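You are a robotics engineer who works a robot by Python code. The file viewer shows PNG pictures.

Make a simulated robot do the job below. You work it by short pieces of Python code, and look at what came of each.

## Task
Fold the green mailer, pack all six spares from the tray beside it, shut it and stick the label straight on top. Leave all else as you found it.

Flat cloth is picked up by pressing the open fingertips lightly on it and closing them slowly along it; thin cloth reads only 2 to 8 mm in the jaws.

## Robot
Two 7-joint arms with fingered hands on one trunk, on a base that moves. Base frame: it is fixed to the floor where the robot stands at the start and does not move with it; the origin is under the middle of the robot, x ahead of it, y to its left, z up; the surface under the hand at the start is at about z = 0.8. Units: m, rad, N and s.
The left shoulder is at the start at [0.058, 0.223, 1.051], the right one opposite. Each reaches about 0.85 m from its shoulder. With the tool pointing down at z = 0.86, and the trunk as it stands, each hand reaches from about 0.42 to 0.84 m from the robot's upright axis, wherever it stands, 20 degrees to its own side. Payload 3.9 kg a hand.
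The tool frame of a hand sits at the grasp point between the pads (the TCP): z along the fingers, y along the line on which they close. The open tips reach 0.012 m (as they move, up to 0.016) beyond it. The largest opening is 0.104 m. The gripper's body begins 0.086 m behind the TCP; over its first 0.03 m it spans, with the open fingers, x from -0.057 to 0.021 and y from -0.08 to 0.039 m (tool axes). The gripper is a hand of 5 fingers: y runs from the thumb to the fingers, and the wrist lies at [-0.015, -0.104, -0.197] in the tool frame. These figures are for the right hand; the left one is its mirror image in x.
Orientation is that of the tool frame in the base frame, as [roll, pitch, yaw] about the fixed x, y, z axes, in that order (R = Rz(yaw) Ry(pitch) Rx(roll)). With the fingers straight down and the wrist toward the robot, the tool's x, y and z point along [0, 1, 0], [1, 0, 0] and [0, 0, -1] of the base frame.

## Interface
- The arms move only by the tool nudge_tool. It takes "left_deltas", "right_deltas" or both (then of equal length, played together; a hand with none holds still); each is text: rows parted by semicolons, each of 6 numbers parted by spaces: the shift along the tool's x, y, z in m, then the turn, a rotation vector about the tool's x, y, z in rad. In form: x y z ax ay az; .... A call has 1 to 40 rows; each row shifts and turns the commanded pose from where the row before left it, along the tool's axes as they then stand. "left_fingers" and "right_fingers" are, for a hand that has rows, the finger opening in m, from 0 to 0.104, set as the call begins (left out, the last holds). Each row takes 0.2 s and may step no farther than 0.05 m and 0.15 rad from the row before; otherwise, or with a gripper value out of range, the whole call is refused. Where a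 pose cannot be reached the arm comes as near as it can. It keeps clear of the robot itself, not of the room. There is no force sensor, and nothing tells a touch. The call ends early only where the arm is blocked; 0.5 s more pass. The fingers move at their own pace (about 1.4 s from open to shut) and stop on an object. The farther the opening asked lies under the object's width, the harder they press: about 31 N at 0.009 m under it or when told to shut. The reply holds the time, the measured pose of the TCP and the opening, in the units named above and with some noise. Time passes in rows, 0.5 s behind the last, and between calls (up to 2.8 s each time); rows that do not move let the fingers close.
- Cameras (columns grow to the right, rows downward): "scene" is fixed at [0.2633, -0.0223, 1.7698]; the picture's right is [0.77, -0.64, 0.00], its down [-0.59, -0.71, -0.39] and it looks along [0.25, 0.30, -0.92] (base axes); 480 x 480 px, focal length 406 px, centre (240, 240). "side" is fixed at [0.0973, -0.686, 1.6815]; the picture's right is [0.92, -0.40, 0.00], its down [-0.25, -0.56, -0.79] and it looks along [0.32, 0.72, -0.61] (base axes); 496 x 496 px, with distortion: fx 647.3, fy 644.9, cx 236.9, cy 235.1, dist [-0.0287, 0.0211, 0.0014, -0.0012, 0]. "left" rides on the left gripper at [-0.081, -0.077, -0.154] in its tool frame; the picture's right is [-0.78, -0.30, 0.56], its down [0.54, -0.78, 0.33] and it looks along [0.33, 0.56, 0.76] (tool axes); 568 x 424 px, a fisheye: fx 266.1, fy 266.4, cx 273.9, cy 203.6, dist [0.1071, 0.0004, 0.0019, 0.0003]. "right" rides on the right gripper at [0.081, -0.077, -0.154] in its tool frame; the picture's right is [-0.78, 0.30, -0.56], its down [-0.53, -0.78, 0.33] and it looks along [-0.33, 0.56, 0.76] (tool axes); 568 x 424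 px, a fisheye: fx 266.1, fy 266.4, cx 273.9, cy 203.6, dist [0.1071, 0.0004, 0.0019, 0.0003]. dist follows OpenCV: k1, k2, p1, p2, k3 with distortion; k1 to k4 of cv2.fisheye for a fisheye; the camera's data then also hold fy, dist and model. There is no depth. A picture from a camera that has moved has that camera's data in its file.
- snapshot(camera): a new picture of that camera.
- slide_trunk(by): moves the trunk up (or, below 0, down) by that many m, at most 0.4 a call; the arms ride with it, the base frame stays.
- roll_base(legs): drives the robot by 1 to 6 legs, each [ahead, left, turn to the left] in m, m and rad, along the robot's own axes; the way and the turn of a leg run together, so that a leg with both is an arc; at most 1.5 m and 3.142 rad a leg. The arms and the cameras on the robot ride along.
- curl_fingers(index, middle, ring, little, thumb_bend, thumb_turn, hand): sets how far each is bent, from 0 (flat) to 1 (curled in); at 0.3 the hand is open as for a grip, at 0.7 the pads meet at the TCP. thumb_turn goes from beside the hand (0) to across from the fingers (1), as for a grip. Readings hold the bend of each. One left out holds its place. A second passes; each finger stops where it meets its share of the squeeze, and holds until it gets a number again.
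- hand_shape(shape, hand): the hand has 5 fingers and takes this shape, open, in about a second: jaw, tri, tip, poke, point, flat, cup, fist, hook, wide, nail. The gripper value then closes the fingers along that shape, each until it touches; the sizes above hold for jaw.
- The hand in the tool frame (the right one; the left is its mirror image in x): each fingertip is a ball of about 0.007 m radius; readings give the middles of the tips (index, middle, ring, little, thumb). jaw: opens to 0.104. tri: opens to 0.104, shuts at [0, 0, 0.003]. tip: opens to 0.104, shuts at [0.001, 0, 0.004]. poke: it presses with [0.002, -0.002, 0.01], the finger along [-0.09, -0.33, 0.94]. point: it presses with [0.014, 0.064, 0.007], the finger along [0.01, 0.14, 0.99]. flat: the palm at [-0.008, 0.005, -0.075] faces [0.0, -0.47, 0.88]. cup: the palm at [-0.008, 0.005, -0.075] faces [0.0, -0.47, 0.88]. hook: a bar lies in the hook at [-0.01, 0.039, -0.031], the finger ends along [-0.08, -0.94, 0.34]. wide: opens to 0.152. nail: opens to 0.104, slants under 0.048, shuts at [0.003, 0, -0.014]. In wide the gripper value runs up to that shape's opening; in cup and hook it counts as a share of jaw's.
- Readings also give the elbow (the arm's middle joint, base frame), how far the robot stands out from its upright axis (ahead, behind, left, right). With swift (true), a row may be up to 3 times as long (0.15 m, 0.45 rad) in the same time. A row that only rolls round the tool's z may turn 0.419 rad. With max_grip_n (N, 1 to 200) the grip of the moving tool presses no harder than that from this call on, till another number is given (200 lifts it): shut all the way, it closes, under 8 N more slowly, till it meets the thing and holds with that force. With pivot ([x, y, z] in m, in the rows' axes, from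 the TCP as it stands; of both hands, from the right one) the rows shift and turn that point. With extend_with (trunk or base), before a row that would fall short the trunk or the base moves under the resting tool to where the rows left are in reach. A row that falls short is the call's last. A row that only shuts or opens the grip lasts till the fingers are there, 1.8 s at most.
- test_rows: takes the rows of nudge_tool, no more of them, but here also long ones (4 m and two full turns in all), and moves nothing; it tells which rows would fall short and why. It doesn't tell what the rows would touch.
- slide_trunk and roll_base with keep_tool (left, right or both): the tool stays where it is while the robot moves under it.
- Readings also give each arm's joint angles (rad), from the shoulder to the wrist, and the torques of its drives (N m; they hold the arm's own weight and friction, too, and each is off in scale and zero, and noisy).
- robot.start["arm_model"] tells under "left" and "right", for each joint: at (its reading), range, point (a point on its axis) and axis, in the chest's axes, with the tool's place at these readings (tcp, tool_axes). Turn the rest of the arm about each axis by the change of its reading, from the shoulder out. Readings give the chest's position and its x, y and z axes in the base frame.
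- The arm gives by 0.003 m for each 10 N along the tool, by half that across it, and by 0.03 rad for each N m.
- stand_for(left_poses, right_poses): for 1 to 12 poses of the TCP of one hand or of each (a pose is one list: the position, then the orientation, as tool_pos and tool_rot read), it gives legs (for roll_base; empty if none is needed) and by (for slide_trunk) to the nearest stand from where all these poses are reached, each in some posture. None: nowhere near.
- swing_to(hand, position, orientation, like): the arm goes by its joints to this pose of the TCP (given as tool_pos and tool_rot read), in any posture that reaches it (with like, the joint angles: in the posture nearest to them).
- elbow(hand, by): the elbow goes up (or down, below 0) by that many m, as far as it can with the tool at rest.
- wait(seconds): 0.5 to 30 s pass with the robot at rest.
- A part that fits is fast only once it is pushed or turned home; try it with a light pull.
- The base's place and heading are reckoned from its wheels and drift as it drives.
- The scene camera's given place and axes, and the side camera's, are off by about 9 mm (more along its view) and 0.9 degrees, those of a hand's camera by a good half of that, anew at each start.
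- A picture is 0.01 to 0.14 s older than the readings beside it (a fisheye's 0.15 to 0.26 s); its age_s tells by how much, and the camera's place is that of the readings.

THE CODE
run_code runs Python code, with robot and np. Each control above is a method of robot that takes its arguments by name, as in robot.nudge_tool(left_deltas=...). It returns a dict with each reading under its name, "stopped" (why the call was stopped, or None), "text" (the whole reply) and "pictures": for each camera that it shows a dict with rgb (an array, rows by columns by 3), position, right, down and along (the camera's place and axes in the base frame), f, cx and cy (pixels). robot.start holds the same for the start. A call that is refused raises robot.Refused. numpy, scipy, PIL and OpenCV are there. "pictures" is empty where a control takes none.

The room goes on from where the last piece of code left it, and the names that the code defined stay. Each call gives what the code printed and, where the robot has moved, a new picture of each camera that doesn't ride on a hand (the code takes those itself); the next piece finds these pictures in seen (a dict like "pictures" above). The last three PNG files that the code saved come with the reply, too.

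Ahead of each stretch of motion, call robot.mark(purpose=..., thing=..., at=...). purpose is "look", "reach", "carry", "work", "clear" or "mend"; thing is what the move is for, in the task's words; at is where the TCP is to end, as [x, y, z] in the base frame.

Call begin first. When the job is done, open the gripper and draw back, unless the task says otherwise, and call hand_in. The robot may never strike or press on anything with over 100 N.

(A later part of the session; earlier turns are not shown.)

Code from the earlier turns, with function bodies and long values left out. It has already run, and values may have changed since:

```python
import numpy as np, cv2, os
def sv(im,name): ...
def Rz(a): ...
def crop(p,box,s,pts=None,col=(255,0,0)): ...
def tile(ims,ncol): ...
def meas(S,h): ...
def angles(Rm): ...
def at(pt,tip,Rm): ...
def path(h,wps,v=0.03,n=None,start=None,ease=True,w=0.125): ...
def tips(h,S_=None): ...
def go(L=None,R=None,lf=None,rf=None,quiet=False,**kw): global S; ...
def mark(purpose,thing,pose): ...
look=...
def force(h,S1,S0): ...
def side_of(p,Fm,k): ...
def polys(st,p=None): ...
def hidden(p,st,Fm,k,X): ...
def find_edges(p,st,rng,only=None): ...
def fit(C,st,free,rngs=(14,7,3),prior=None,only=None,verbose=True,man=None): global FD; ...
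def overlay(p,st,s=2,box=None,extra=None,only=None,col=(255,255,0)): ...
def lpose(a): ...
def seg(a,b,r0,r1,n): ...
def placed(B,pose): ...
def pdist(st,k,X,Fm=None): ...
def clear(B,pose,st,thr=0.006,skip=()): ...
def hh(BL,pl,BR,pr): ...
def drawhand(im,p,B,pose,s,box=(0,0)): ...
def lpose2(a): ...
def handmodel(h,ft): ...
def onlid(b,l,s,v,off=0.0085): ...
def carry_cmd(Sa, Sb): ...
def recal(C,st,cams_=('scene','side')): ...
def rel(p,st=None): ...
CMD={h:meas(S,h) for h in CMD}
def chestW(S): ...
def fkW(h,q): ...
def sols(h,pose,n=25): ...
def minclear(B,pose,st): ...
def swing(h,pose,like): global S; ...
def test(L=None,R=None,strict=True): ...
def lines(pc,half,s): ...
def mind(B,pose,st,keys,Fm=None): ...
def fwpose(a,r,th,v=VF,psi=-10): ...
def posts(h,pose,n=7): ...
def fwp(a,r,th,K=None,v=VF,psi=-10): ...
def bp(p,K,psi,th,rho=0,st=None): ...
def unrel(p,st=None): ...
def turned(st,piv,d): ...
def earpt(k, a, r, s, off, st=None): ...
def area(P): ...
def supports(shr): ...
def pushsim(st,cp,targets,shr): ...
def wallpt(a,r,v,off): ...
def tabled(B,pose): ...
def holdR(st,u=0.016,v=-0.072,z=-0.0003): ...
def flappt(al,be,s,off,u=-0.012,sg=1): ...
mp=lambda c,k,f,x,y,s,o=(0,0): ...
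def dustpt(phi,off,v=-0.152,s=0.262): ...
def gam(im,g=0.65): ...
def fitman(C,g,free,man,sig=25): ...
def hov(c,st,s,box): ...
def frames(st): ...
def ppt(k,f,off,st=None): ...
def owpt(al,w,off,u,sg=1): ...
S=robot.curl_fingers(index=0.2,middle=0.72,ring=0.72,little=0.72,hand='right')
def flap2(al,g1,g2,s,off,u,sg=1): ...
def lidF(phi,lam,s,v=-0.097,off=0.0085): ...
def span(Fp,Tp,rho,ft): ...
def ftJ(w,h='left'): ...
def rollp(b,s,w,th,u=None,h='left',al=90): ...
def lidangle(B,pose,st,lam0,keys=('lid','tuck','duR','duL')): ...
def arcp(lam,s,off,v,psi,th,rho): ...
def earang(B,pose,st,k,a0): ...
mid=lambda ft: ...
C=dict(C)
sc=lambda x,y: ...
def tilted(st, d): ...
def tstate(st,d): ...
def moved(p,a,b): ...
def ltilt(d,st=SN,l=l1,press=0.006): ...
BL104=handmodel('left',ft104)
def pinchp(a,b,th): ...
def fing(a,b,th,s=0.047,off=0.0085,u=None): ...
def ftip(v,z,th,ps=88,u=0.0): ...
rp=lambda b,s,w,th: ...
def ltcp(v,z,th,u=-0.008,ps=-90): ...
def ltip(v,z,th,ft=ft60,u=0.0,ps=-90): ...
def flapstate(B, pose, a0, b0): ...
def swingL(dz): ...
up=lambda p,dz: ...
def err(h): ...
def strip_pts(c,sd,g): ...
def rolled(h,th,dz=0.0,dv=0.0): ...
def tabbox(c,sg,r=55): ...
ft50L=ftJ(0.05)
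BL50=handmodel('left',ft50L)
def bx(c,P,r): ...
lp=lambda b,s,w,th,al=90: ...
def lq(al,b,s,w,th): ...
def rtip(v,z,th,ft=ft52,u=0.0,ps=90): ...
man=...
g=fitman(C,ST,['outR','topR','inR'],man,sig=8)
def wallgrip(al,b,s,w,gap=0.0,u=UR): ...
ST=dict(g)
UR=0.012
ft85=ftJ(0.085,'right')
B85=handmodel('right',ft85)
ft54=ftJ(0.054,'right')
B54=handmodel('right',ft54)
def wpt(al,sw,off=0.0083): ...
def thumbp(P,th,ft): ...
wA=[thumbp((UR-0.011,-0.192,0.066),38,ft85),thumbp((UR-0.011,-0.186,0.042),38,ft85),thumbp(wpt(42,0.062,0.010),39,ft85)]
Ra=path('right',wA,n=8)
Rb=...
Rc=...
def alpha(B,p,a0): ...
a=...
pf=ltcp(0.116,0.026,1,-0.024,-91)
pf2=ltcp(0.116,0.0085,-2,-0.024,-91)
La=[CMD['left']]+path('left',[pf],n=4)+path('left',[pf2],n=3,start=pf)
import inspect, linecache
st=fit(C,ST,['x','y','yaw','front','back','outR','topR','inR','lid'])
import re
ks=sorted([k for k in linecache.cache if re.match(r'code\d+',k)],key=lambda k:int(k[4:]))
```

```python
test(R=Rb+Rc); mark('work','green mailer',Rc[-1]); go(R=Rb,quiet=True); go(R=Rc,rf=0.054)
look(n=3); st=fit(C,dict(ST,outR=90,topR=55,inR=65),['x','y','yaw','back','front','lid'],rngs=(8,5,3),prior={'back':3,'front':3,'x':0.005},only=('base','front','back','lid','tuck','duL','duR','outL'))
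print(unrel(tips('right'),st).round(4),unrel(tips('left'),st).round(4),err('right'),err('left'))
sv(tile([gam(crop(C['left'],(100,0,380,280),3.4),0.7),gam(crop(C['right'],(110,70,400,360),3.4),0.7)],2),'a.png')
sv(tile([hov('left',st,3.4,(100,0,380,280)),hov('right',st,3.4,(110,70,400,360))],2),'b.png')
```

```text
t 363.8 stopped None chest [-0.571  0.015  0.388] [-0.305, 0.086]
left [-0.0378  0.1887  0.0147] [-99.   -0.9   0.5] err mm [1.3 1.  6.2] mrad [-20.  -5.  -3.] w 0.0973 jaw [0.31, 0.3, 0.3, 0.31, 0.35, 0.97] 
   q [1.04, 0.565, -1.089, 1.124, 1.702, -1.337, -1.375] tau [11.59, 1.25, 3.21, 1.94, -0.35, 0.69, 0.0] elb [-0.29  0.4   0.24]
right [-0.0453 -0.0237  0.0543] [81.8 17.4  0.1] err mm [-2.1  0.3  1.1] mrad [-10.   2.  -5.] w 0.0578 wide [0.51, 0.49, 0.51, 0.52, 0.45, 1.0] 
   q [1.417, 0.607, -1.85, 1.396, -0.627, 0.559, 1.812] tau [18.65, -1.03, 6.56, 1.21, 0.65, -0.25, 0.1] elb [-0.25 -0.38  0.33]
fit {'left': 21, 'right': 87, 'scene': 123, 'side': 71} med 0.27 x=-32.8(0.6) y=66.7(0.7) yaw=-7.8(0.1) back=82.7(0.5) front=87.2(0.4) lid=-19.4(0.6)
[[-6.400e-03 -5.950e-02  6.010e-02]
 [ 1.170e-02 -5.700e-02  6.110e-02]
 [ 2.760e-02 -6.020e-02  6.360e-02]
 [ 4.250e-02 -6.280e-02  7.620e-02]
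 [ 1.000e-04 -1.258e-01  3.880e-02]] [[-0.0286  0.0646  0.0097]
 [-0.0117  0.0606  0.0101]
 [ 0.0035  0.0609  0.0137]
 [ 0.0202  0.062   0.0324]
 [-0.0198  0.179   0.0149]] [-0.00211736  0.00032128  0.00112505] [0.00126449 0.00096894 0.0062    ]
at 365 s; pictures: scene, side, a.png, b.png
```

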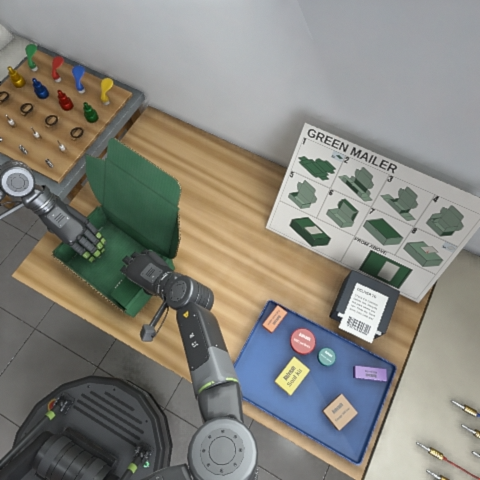

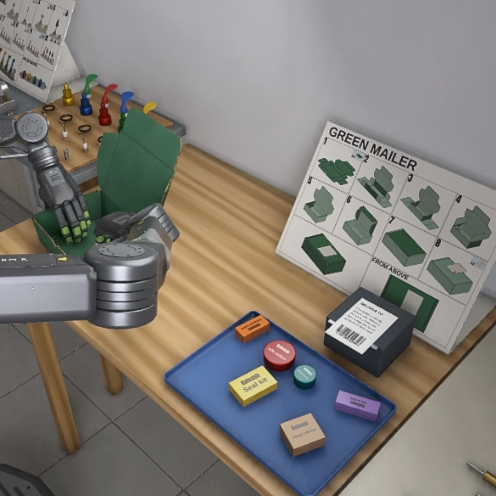

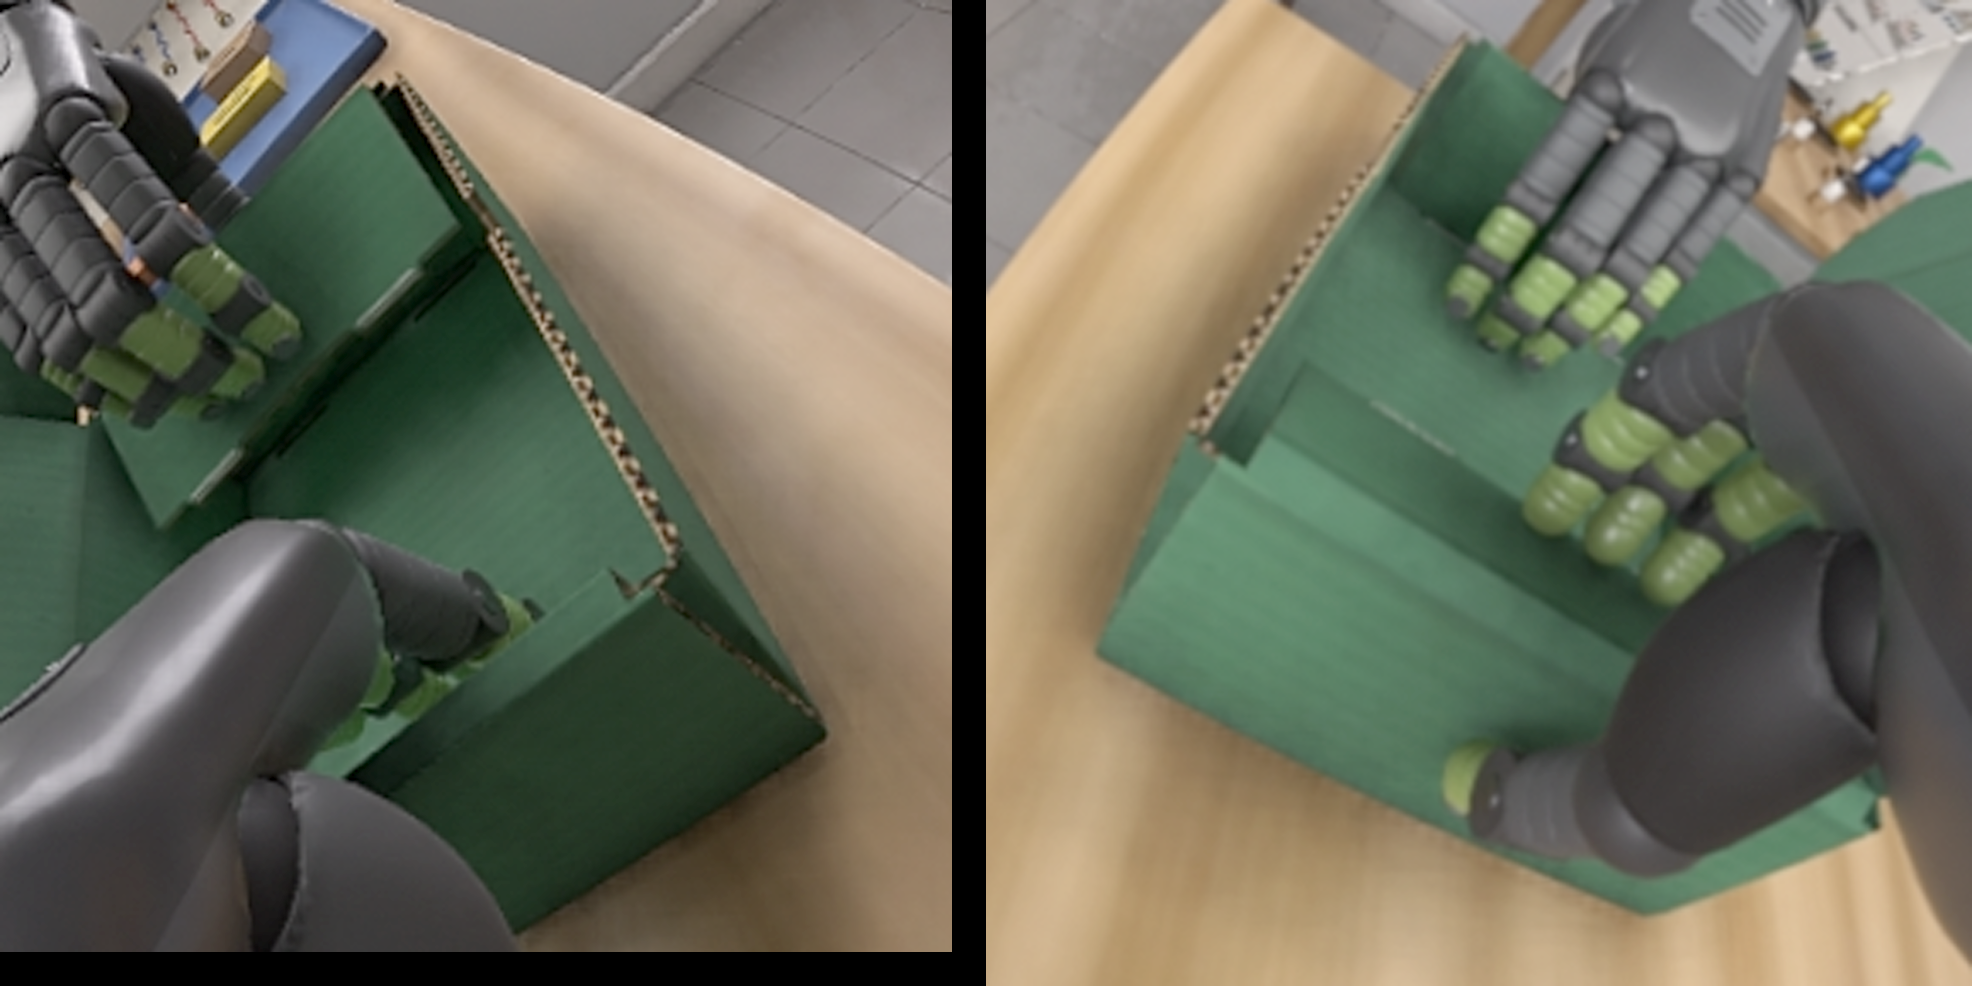

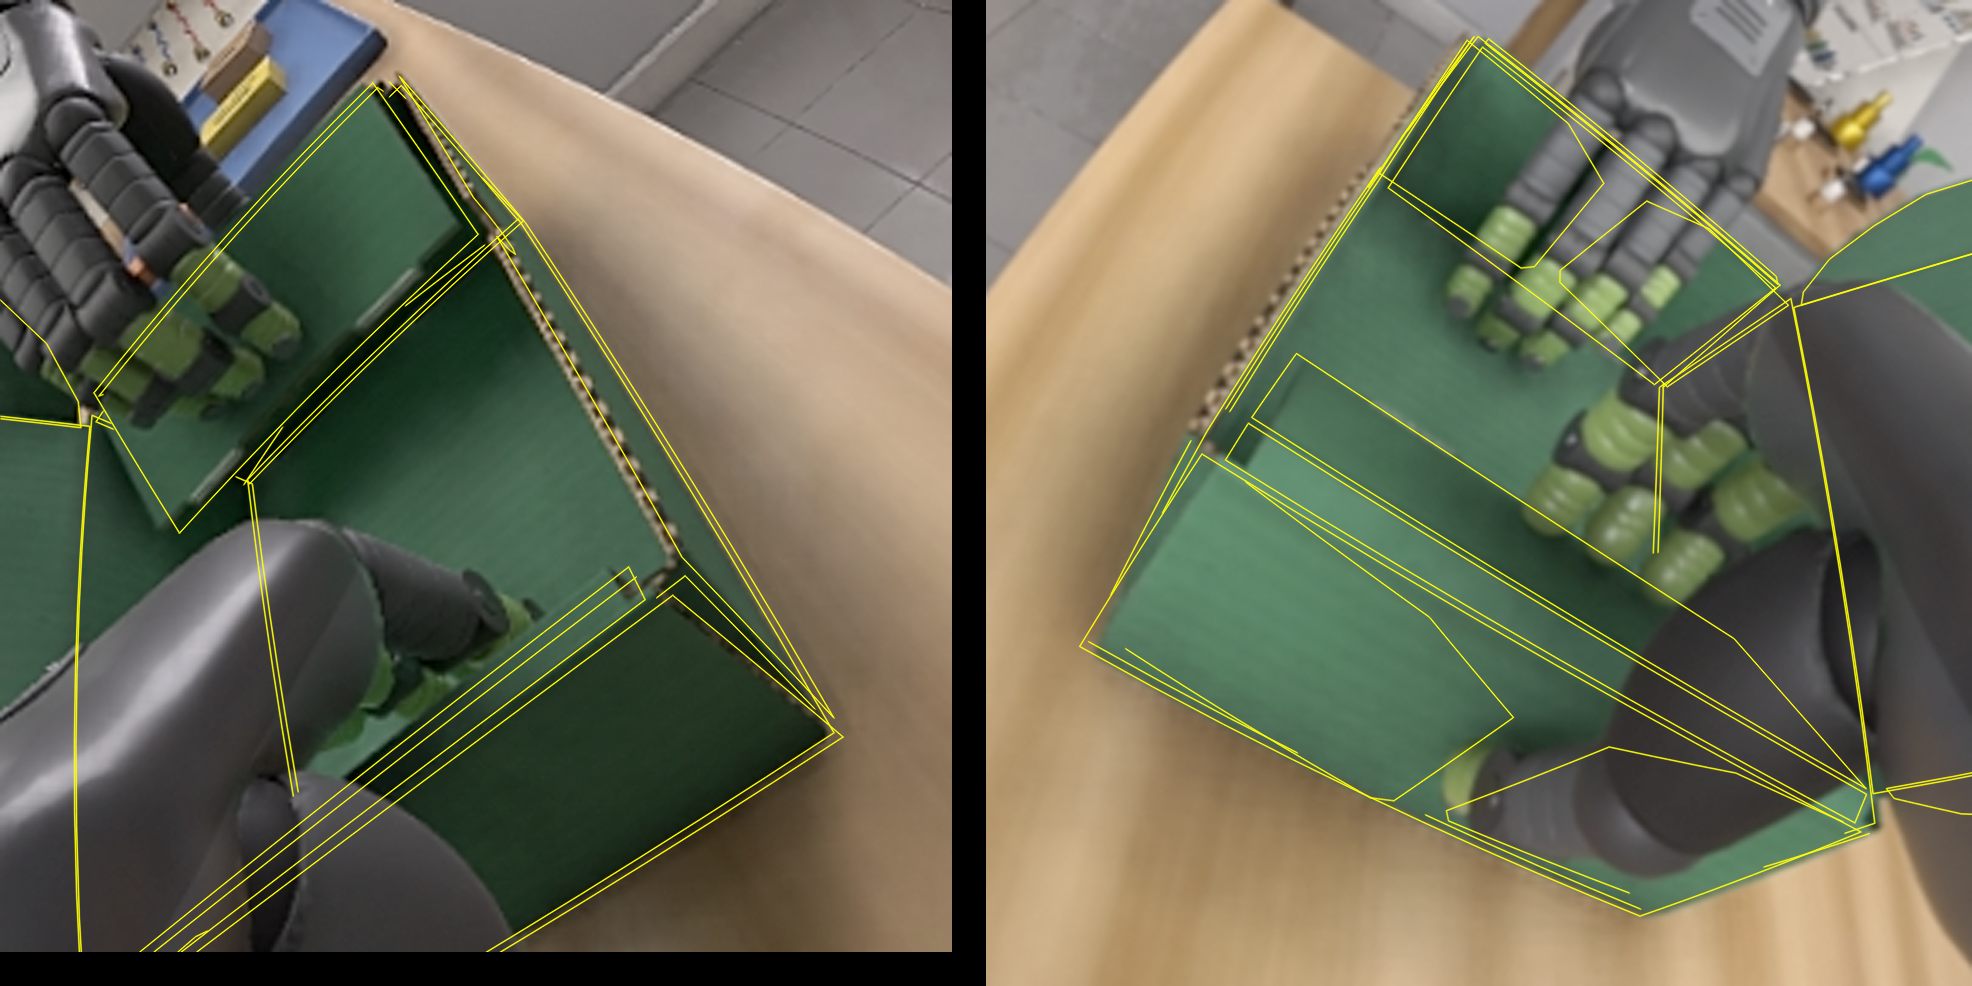

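```python
print(np.array(S['right_fingertips']).round(4), ft54.round(4))
ST.update(y=0.069,x=-0.0313)
R1=path('right',[rollp(134,.05,.045,14.5,UR,'right'),rollp(143,.05,.039,14,UR,'right')],n=4)
R2=path('right',[up(rollp(154,.05,.031,13,UR,'right'),0.001),up(rollp(164,.05,.022,12,UR,'right'),0.002)],n=4,start=R1[-1])
pin=bp((UR-0.011,-0.1155,0.0235),(0,0,0.003),90,11)
for p,w in [(CMD['right'],0.054),(R1[-1],0.039),(R2[-1],0.022),(pin,0.005)]:
    ft=ftJ(w,'right'); print(w,unrel(p[0]+ft[[1,4]]@p[1].T).round(4).tolist())
test(R=R1+R2+[pin]); mark('work','green mailer',pin)
go(R=R1,rf=0.039)
look(('left','right'),n=2)
print(unrel(tips('right')).round(4),err('right'),err('left'))
sv(tile([gam(crop(C['left'],(100,0,380,280),3.4),0.7),gam(crop(C['right'],(110,70,400,360),3.4),0.7)],2),'a.png')
```

```text
[[ 0.0065  0.032   0.004 ]
 [-0.0116  0.0348  0.0038]
 [-0.0275  0.0326  0.0004]
 [-0.0424  0.034  -0.0123]
 [-0.0005 -0.0376  0.0045]] [[ 0.006   0.034   0.0035]
 [-0.011   0.034   0.004 ]
 [-0.0275  0.035   0.    ]
 [-0.0425  0.0344 -0.0156]
 [ 0.     -0.035   0.0025]]
0.054 [[0.012, -0.0602, 0.0599], [0.001, -0.1263, 0.04]]
0.039 [[0.012, -0.0749, 0.0372], [0.001, -0.1277, 0.0254]]
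0.022 [[0.012, -0.0898, 0.0278], [0.001, -0.1263, 0.0213]]
0.005 [[0.012, -0.106, 0.0243], [0.001, -0.1258, 0.0215]]
t 368.7 stopped None chest [-0.571  0.015  0.388] [-0.305, 0.086]
left [-0.0372  0.1862  0.0132] [-99.   -0.8   0.5] err mm [ 1.8 -1.5  4.7] mrad [-21.  -5.  -2.] w 0.0972 jaw [0.31, 0.3, 0.3, 0.31, 0.35, 0.97] 
   q [1.04, 0.564, -1.089, 1.124, 1.702, -1.333, -1.374] tau [11.57, 2.14, 3.2, 1.69, -0.48, 0.35, -0.01] elb [-0.29  0.4   0.24]
right [-0.0464 -0.0325  0.0359] [82.2 13.8  0.1] err mm [-2.1 -0.7  1.3] mrad [-3.  2.  2.] w 0.0336 wide [0.61, 0.59, 0.62, 0.62, 0.55, 1.0] 
   q [1.431, 0.585, -1.902, 1.372, -0.658, 0.56, 1.838] tau [17.74, -1.42, 5.69, 1.2, 0.52, -0.31, 0.04] elb [-0.25 -0.37  0.33]
[[-0.0067 -0.0825  0.0374]
 [ 0.0098 -0.0815  0.0375]
 [ 0.0264 -0.0844  0.0402]
 [ 0.0419 -0.0858  0.0522]
 [-0.0002 -0.1273  0.0265]] [-0.00209419 -0.00071892  0.0012554 ] [ 0.00180313 -0.0014968   0.0047    ]
at 369 s; pictures: scene, side, a.png
```

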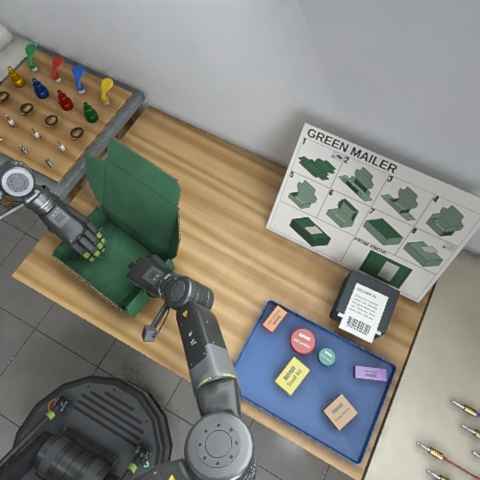

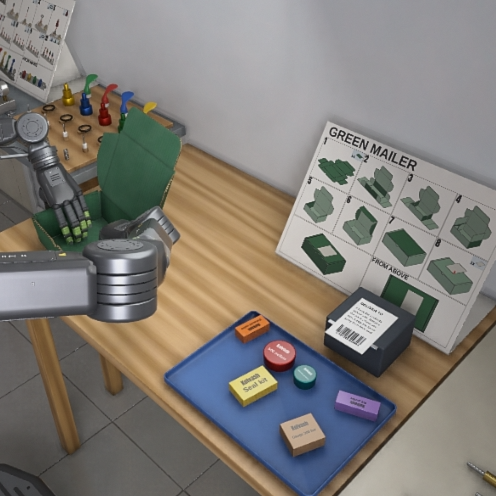

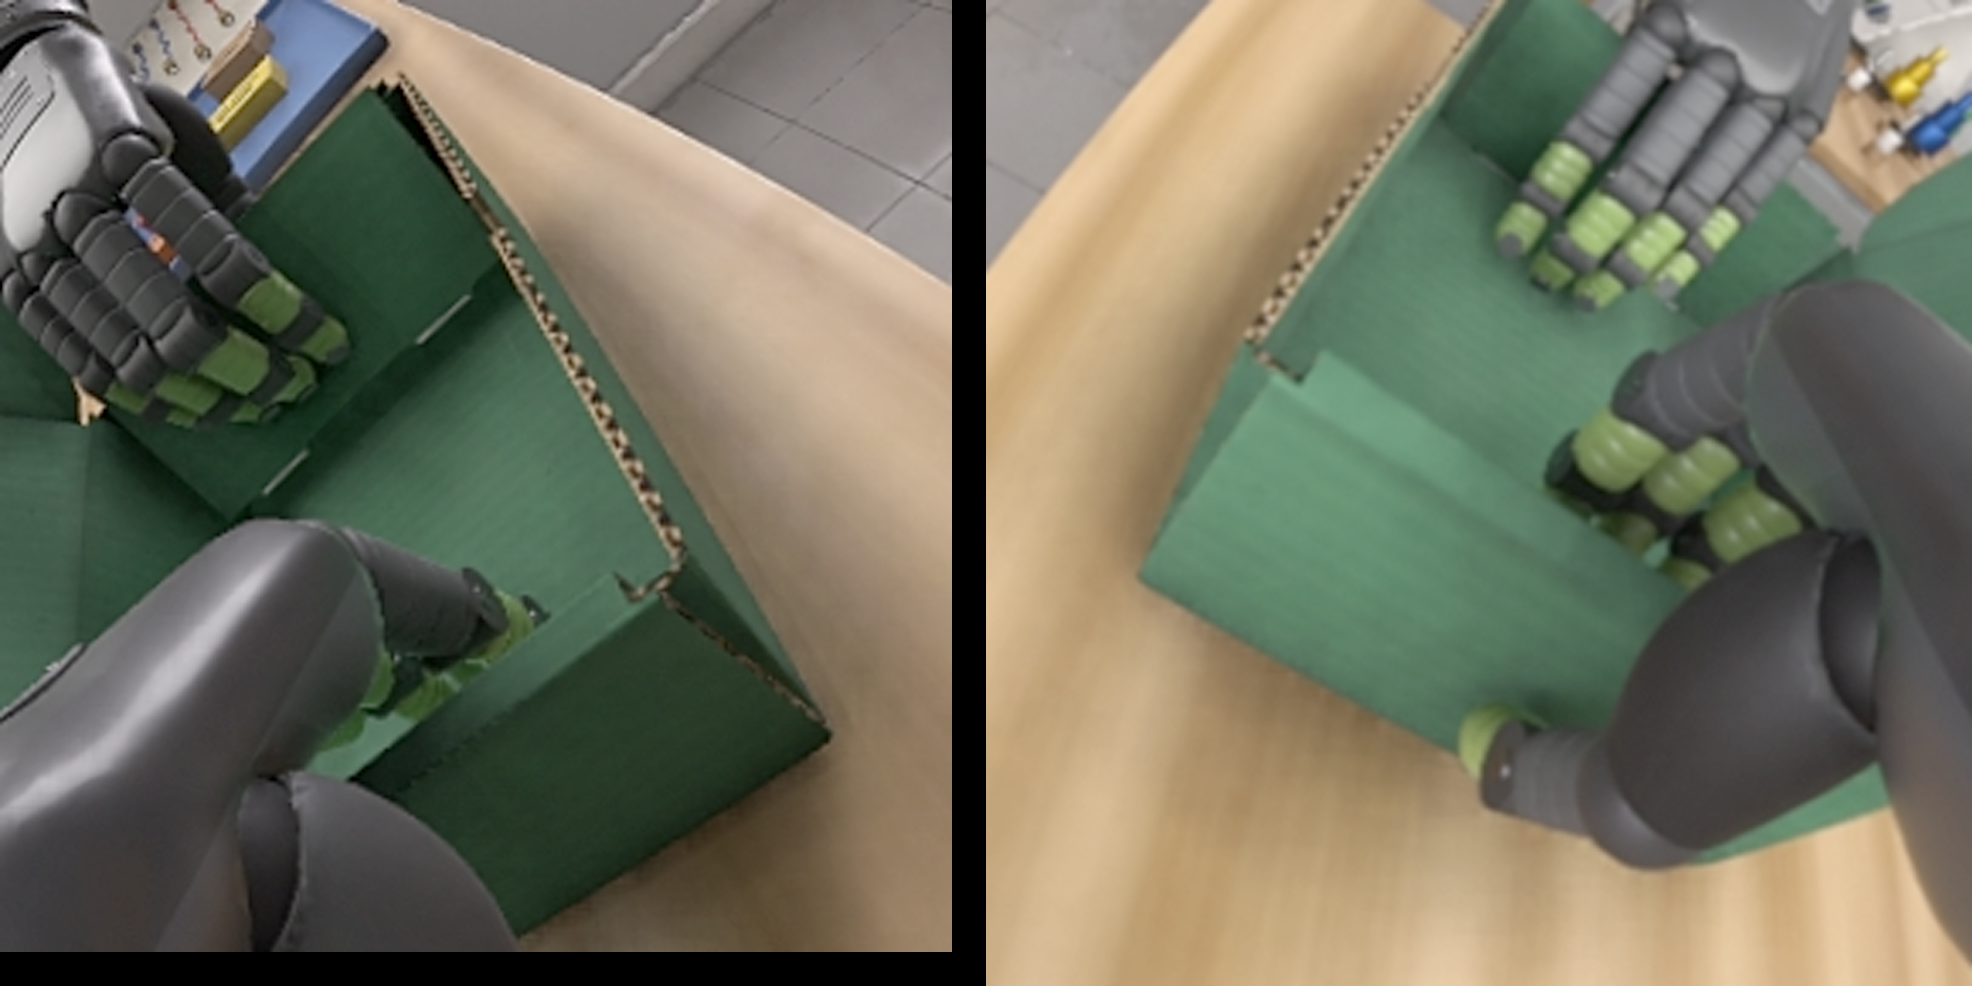

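```python
R2=path('right',[up(rollp(154,.05,.031,13,UR,'right'),0.001),up(rollp(164,.05,.022,12,UR,'right'),0.002)],n=3)
go(R=R2,rf=0.024)
print(unrel(tips('right')).round(4),err('right'),err('left'))
look(('left',),n=1); im0=gam(crop(C['left'],(100,0,300,200),4.7),0.6)
go(R=[pin,pin,pin],rf=0.0,max_grip_n=15)
look(('left','right'),n=2)
print(unrel(tips('right')).round(4),err('right'),err('left'))
sv(tile([im0,gam(crop(C['left'],(100,0,300,200),4.7),0.6),gam(crop(C['left'],(100,0,380,280),3.4),0.7),gam(crop(C['right'],(110,70,400,360),3.3),0.7)],2),'a.png')
```

```text
t 372.3 stopped None chest [-0.571  0.015  0.388] [-0.305, 0.086]
left [-0.037   0.1865  0.0133] [-99.   -0.8   0.5] err mm [ 2.  -1.2  4.8] mrad [-22.  -5.  -2.] w 0.0973 jaw [0.31, 0.3, 0.3, 0.31, 0.35, 0.97] 
   q [1.04, 0.565, -1.089, 1.124, 1.702, -1.335, -1.374] tau [11.41, 2.25, 3.08, 1.81, -0.46, 0.34, -0.03] elb [-0.29  0.4   0.24]
right [-0.0491 -0.0408  0.0292] [82.3 11.7  0.1] err mm [-3.9 -2.4  1.2] mrad [-6.  3.  3.] w 0.0234 wide [0.65, 0.63, 0.64, 0.66, 0.59, 1.0] 
   q [1.449, 0.579, -1.937, 1.372, -0.677, 0.557, 1.861] tau [18.94, -1.34, 5.92, 1.49, 0.58, -0.25, 0.15] elb [-0.25 -0.37  0.34]
[[-0.0084 -0.0955  0.0292]
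 [ 0.0085 -0.0948  0.029 ]
 [ 0.0244 -0.0954  0.0321]
 [ 0.0395 -0.0993  0.0431]
 [-0.0029 -0.1308  0.0231]] [-0.00388307 -0.00239987  0.00124999] [ 0.00204199 -0.00116073  0.0048    ]
t 373.8 stopped None chest [-0.57   0.015  0.388] [-0.305, 0.086]
left [-0.0371  0.1866  0.0129] [-99.   -0.8   0.5] err mm [ 1.9 -1.1  4.4] mrad [-21.  -5.  -2.] w 0.0965 jaw [0.31, 0.3, 0.3, 0.31, 0.35, 0.97] 
   q [1.04, 0.565, -1.091, 1.126, 1.7, -1.333, -1.372] tau [11.77, 2.86, 3.45, 1.84, -0.45, 0.31, -0.01] elb [-0.29  0.4   0.24]
right [-0.0485 -0.0469  0.0261] [82.3 11.   0.3] err mm [-2.2 -0.8 -0.3] mrad [0. 5. 4.] w 0.0132 wide [0.7, 0.7, 0.67, 0.69, 0.64, 1.0] 
   q [1.45, 0.586, -1.946, 1.37, -0.682, 0.567, 1.861] tau [20.74, -0.41, 6.66, 0.3, 0.69, -0.38, 0.11] elb [-0.25 -0.37  0.34]
[[-0.0076 -0.1086  0.0247]
 [ 0.0097 -0.1078  0.0259]
 [ 0.0256 -0.1055  0.0283]
 [ 0.0418 -0.1084  0.0395]
 [-0.0011 -0.1279  0.0229]] [-0.0022103  -0.00082902 -0.00034488] [ 0.00194887 -0.0011243   0.0044    ]
at 374 s; pictures: scene, side, a.png
```

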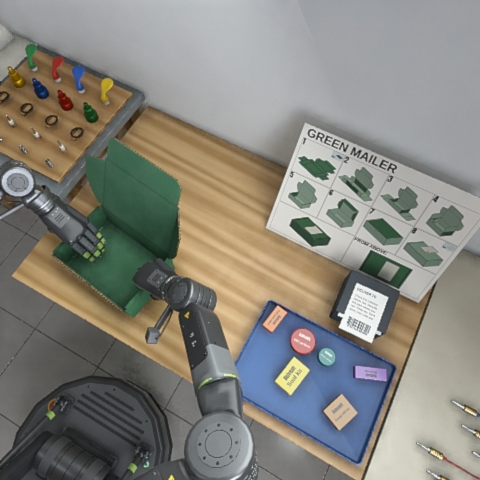

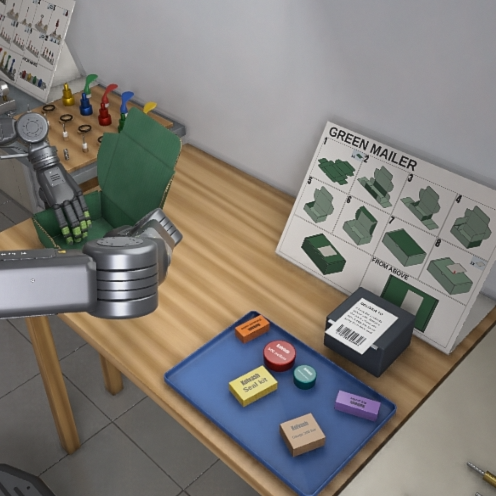

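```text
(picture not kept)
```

```python
ks=sorted([k for k in linecache.cache if re.match(r'code\d+',k)],key=lambda k:int(k[4:]))
ST.update(outR=90,topR=78,inR=102,feR=90,beR=90,front=86,back=85)
BRc=handmodel('right',S['right_fingertips']); rm=meas(S,'right')
lm=meas(S,'left')
wL=[ltcp(0.117,0.035,1,-0.022,-91),ltcp(0.118,0.09,9,-0.02,-88),ltcp(0.116,0.118,14,-0.02,-84)]
La=path('left',wL,v=0.022,ease=False)
hv=bp((-0.058,-0.1115,0.092),ft50L[0],-25,25,6)
Lb=path('left',[ltcp(0.06,0.133,18,-0.035,-68),ltcp(-0.04,0.128,23,-0.065,-42),up(hv,0.022),hv],v=0.04,start=La[-1])
print(len(La),len(Lb)); print([clear(BL104,p,ST,0.008) for p in La]); print([clear(BL50 if i>3 else BL104,p,ST,0.008) for i,p in enumerate(Lb)],[hh(BL50,p,BRc,rm)[0] for p in Lb], hh(BL50,up(hv,-0.015),BRc,rm))
test(L=La+Lb+[up(hv,-0.028)])
```

```text
5 12
[[], [], [], [], []]
[[], [], [], [], [], [], [], [], [], [], [], []] [0.153, 0.142, 0.124, 0.104, 0.083, 0.064, 0.049, 0.039, 0.029, 0.022, 0.016, 0.015] (0.015, 'middle', 'palm')
at 376 s; pictures: scene, side
```

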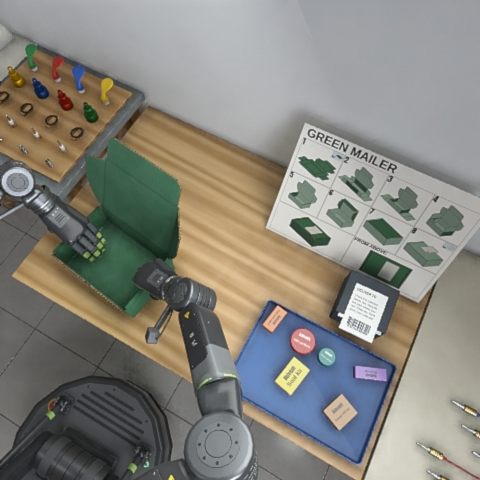

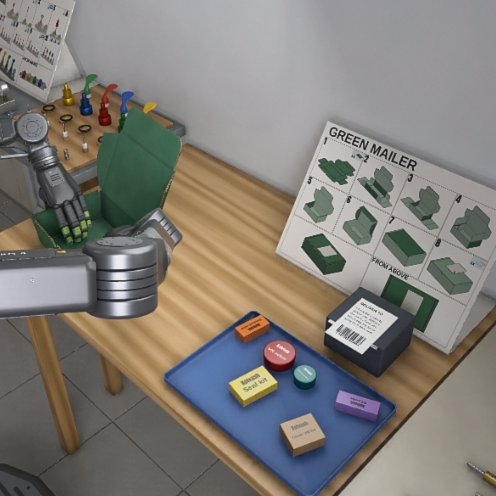

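```python
mark('reach','green mailer',hv); go(L=La,lf=0.104,quiet=True); go(L=Lb,lf=0.05,max_grip_n=200)
look(n=5); st=fit(C,dict(ST),['x','y','yaw','z','rol','pit','back','front','lid'],rngs=(14,8,5,3),prior={'back':3,'front':3,'x':0.005,'rol':1,'pit':1,'z':0.002},only=('base','front','back','lid','tuck','duL','duR','outR','outL'))
print(unrel(tips('left'),st).round(4),unrel(tips('right'),st).round(4),np.array(S['right_fingertips'])[:,1])
sv(tile([hov('left',st,2,(100,0,568,424)),hov('right',st,2,(0,0,468,424))],2),'a.png')
tp=tips('left')[0]; r=unrel(tp,st)
ex=[[rel((r[0],r[1],z),st) for z in(r[2],0.075)],[rel((r[0],v,0.075),st) for v in(-0.1105,-0.1198)]]
ims=[]
for c in('right','left'):
    b=bx(c,tp-[0,0,0.012],40); ims+=[gam(crop(C[c],b,11),0.6),gam(overlay(C[c],st,11,b,extra=ex,only=('topR','outR','inR','front')),0.6)]
sv(tile(ims,2),'b.png')
```

```text
t 382.4 stopped None chest [-0.57   0.015  0.389] [-0.305, 0.086]
left [-0.1275 -0.0117  0.0823] [-33.   25.    5.9] err mm [-0.6  0.3  0.1] mrad [-2.  1. -2.] w 0.0497 jaw [0.51, 0.51, 0.5, 0.51, 0.51, 1.0] 
   q [0.529, 0.401, -1.068, 2.122, -0.079, -1.145, 0.705] tau [9.93, 0.16, 4.88, 5.74, -0.6, 0.63, -0.03] elb [-0.38  0.35  0.12]
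right [-0.0474 -0.0462  0.0283] [82.2 10.9  0.2] err mm [-1.2 -0.1  1.9] mrad [-2.  4.  2.] w 0.0092 wide [0.7, 0.7, 0.68, 0.69, 0.66, 1.0] 
   q [1.45, 0.585, -1.944, 1.367, -0.681, 0.567, 1.861] tau [18.36, 0.18, 5.04, -0.06, 0.33, -0.08, 0.08] elb [-0.25 -0.37  0.34]
fit {'left': 89, 'right': 80, 'scene': 123, 'side': 60} med 0.22 x=-30.7(0.6) y=64.4(0.7) yaw=-8.8(0.1) z=-1.5(0.5) rol=-0.2(0.1) pit=-0.7(0.2) back=81.7(0.5) front=88.1(0.3) lid=-18.8(0.7)
[[-0.0582 -0.108   0.0917]
 [-0.0518 -0.0921  0.0932]
 [-0.0465 -0.0772  0.0982]
 [-0.0449 -0.0627  0.1115]
 [-0.1095 -0.0787  0.0658]] [[-0.0068 -0.105   0.0262]
 [ 0.0102 -0.1033  0.0277]
 [ 0.0275 -0.1007  0.0312]
 [ 0.0416 -0.104   0.0421]
 [-0.     -0.1226  0.024 ]] [ 0.0064  0.0081  0.011   0.0096 -0.0114]
at 382 s; pictures: scene, side, a.png, b.png
```

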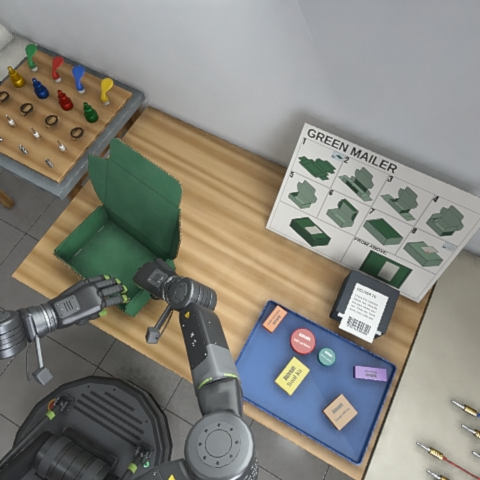

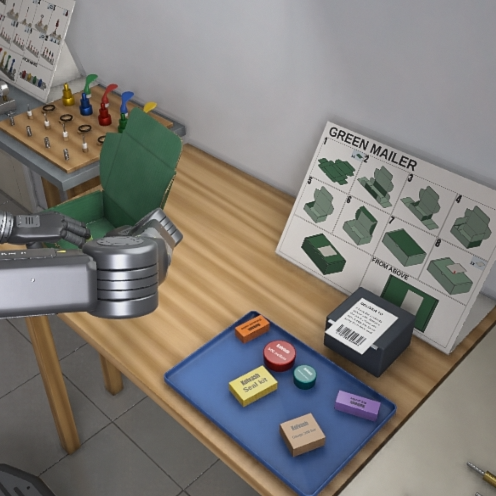

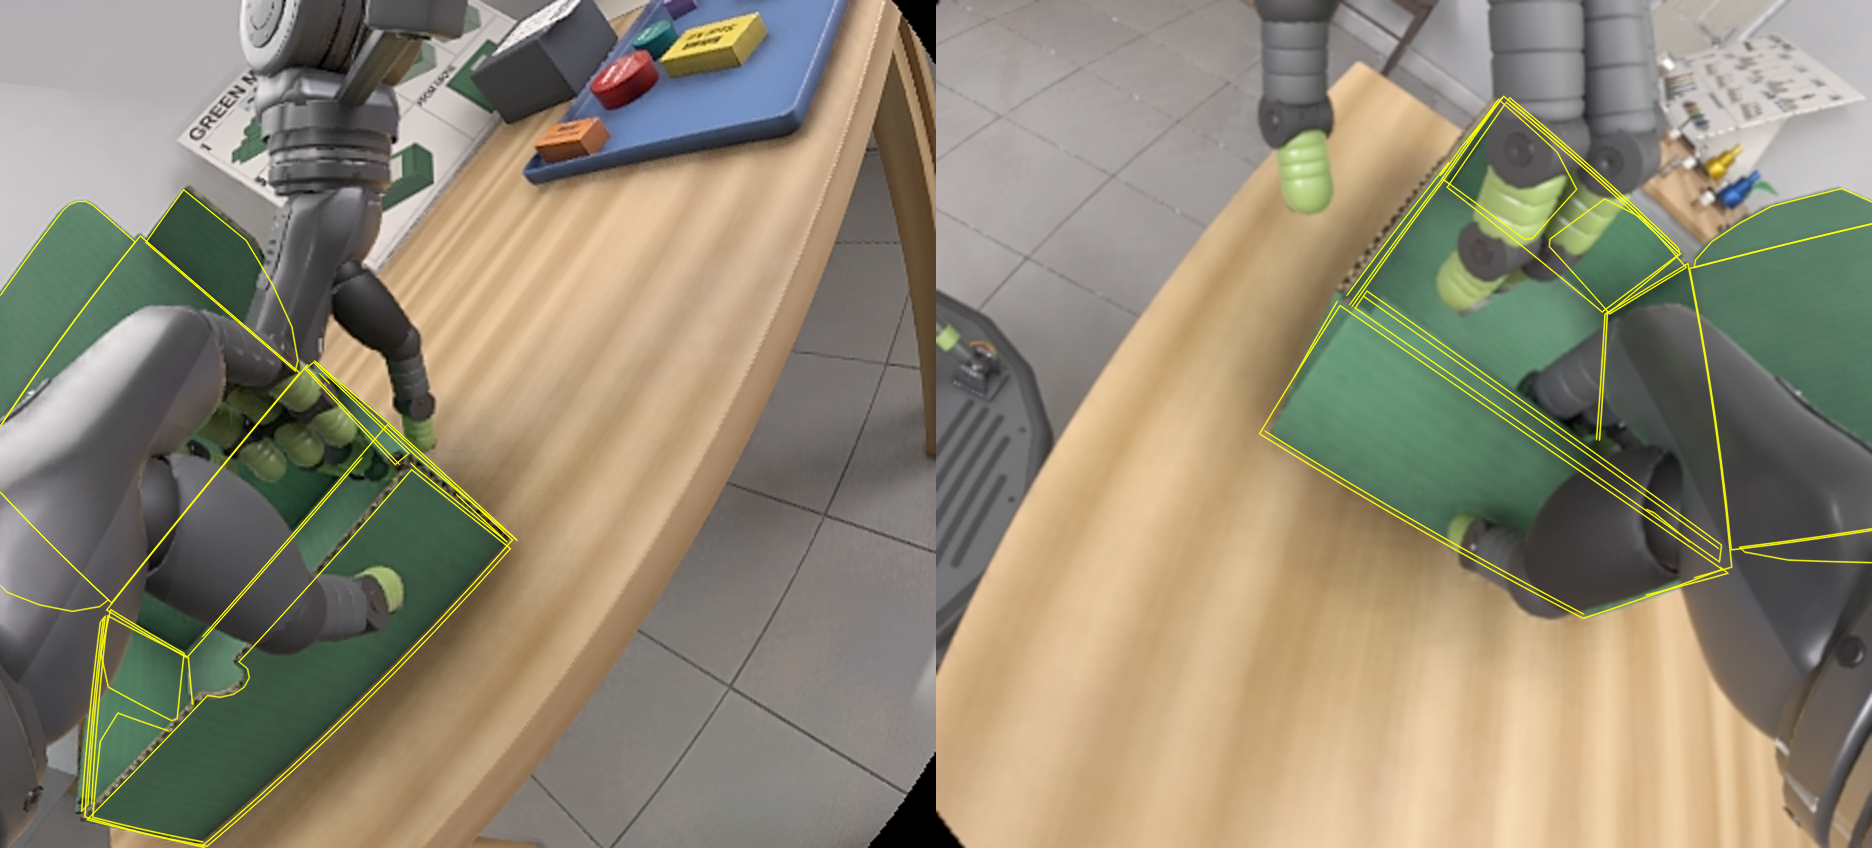

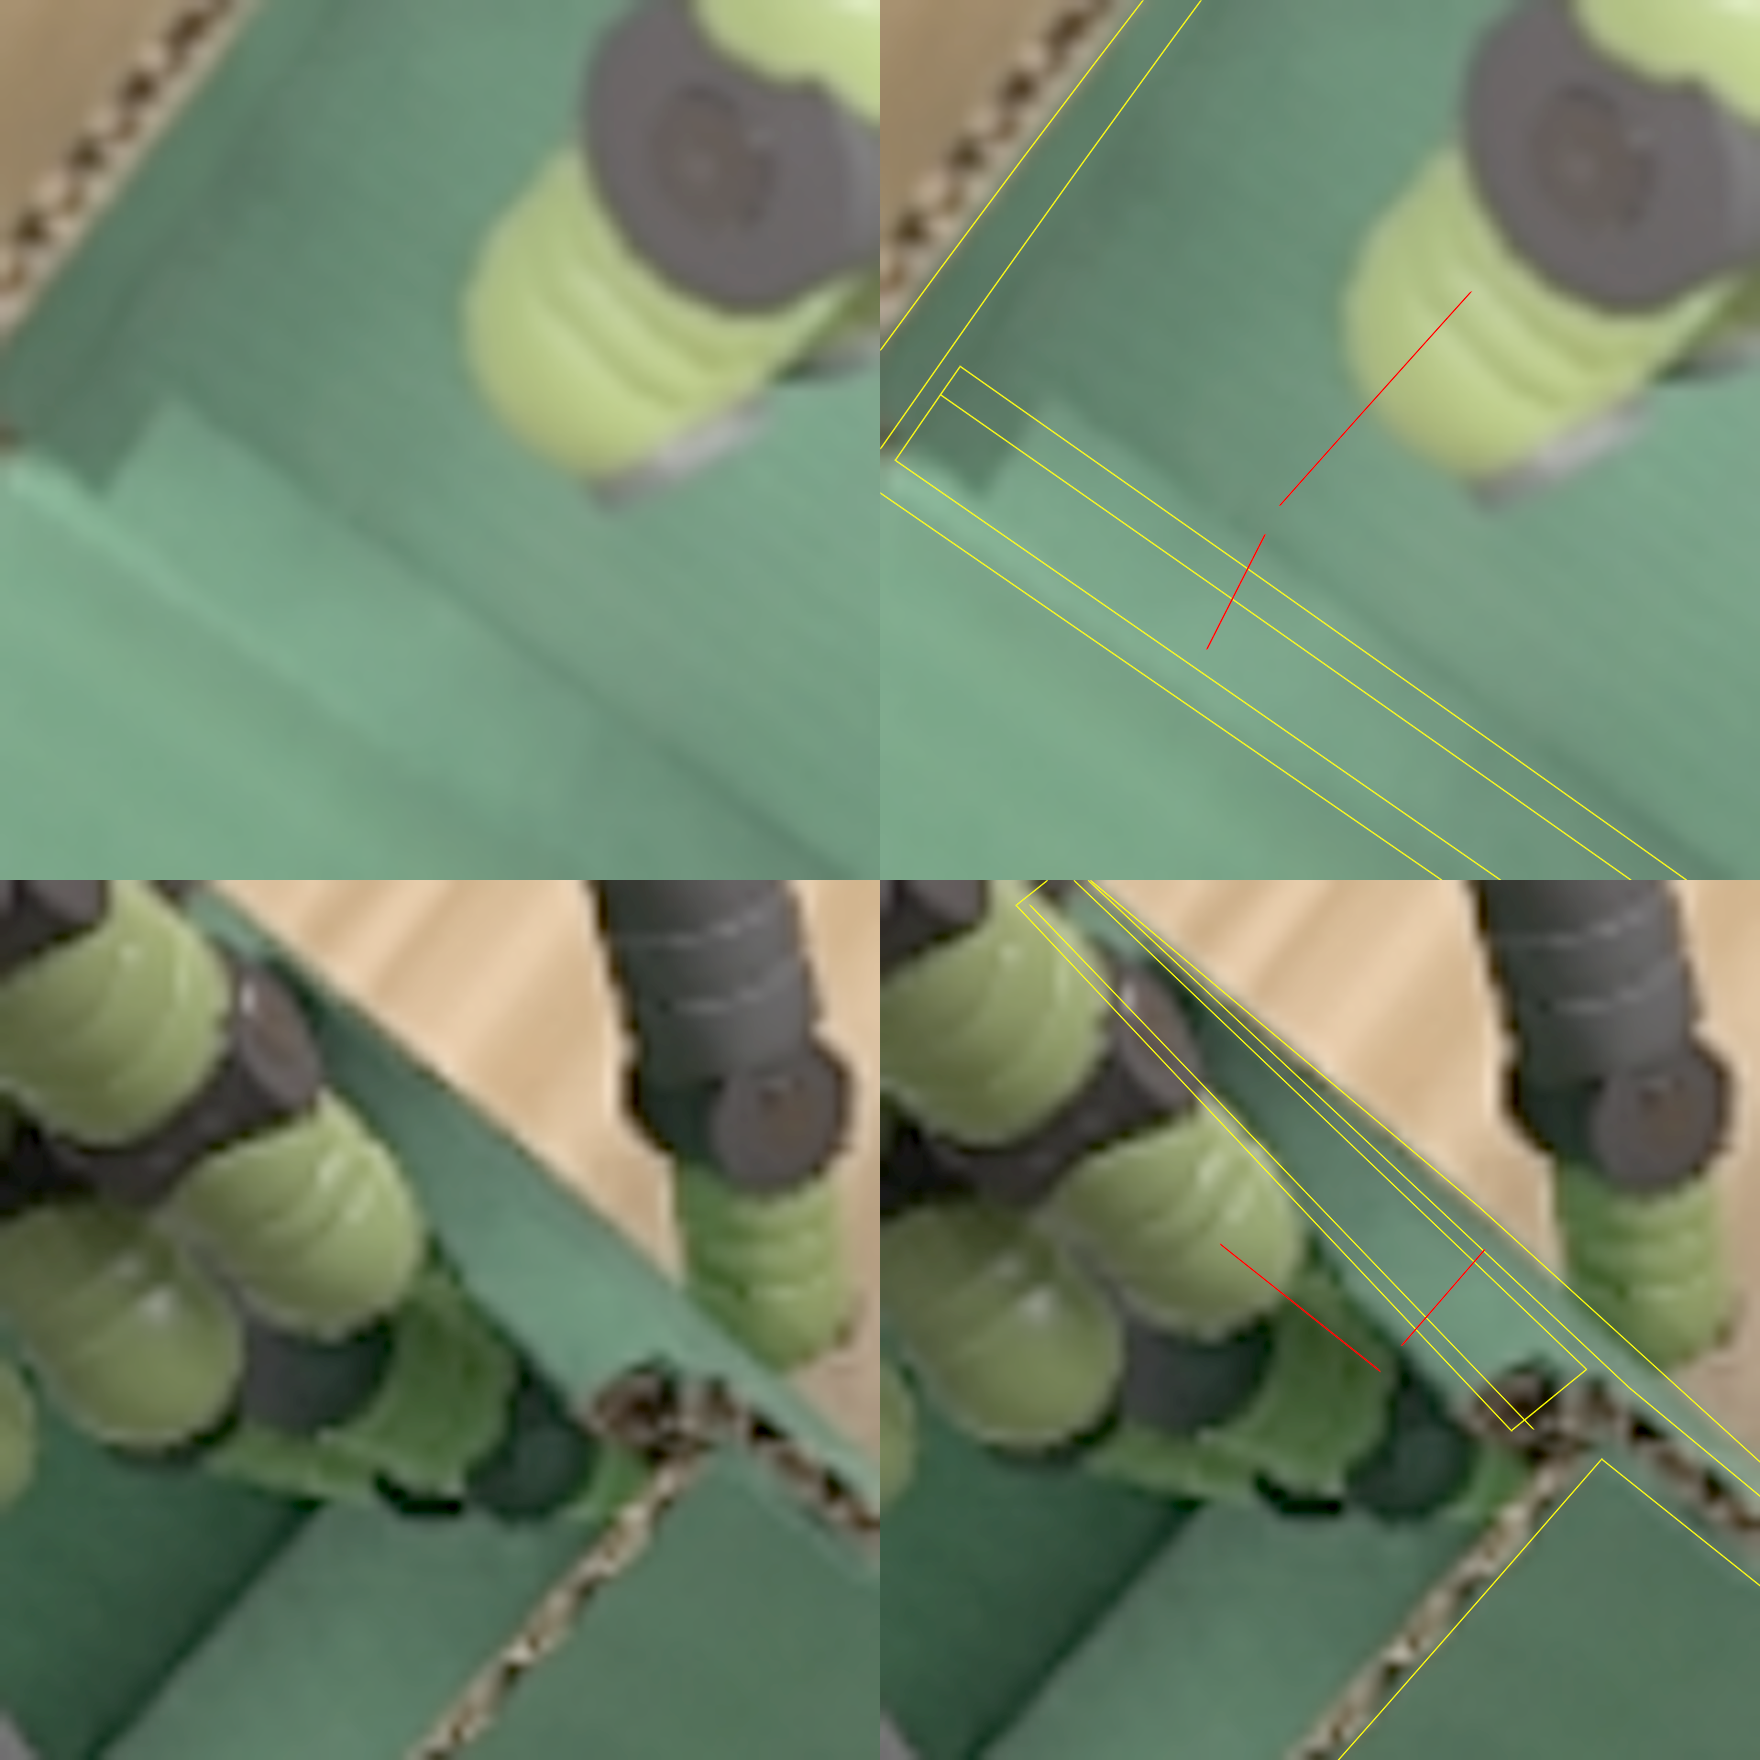

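```python
ST=dict(st,z=-0.0012,rol=0,pit=0)
Cb=dict(C); KI=np.array(S['left_fingertips'][0]); Rh=CMD['left'][1]; tp0=CMD['left'][0]+Rh@KI; dv=Rz(np.radians(ST['yaw']))@[0,-1,0]; du=Rz(np.radians(ST['yaw']))@[1,0,0]
p1=at(tp0+dv*0.005+du*0.002+[0,0,-0.006],KI,Rh); p2=at(tp0+dv*0.001+du*0.003+[0,0,-0.027],KI,Rh)
La=path('left',[p1],n=2)+path('left',[p2],n=4,start=p1)+[p2]
rm=meas(S,'right'); r1=(rm[0]+[0.0008,0,-0.0025],CMD['right'][1])
test(L=La,R=[r1]); mark('work','green mailer',p2); Sb=S
go(L=La,R=[r1],rf=0.0,max_grip_n=7); print(force('left',S,Sb),force('right',S,Sb),S['left_fingertips'][0],np.array(S['right_fingertips'])[:,1])
look(n=5); print(unrel(tips('left'))[0].round(4))
ims=[]
for c,P in(('right',(-0.06,-0.112,0.07)),('left',(-0.06,-0.114,0.074))):
    b=bx(c,rel(P),45); ims+=[gam(crop(Cb[c],b,10),0.6),gam(crop(C[c],b,10),0.6)]
sv(tile(ims,2),'a.png')
```

```text
t 384.3 stopped None chest [-0.573  0.016  0.391] [-0.305, 0.086]
left [-0.1261 -0.0133  0.0677] [-33.1  27.1   5.7] err mm [-2.1  0.2 12.5] mrad [-24. -29.  -6.] w 0.0517 jaw [0.48, 0.51, 0.5, 0.51, 0.51, 1.0] 
   q [0.483, 0.41, -1.072, 2.082, -0.148, -1.049, 0.731] tau [2.96, 4.04, 0.9, -1.96, 0.89, -1.49, -0.2] elb [-0.39  0.35  0.12]
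right [-0.0502 -0.0466  0.0261] [82.3 10.9  0.2] err mm [-3.6 -0.4  0.3] mrad [-1.  3.  3.] w 0.0093 wide [0.7, 0.7, 0.67, 0.69, 0.65, 1.0] 
   q [1.447, 0.585, -1.944, 1.365, -0.682, 0.564, 1.857] tau [18.54, -0.56, 5.57, 1.53, 0.64, 0.31, 0.14] elb [-0.25 -0.37  0.34]
[  4.7  -1.8 -19.2] [-2.4  1.1  1.8] [-0.0059, 0.036, 0.0045] [ 0.0084  0.0086  0.0121  0.0115 -0.0125]
[-0.0534 -0.1105  0.0796]
at 384 s; pictures: scene, side, a.png
```

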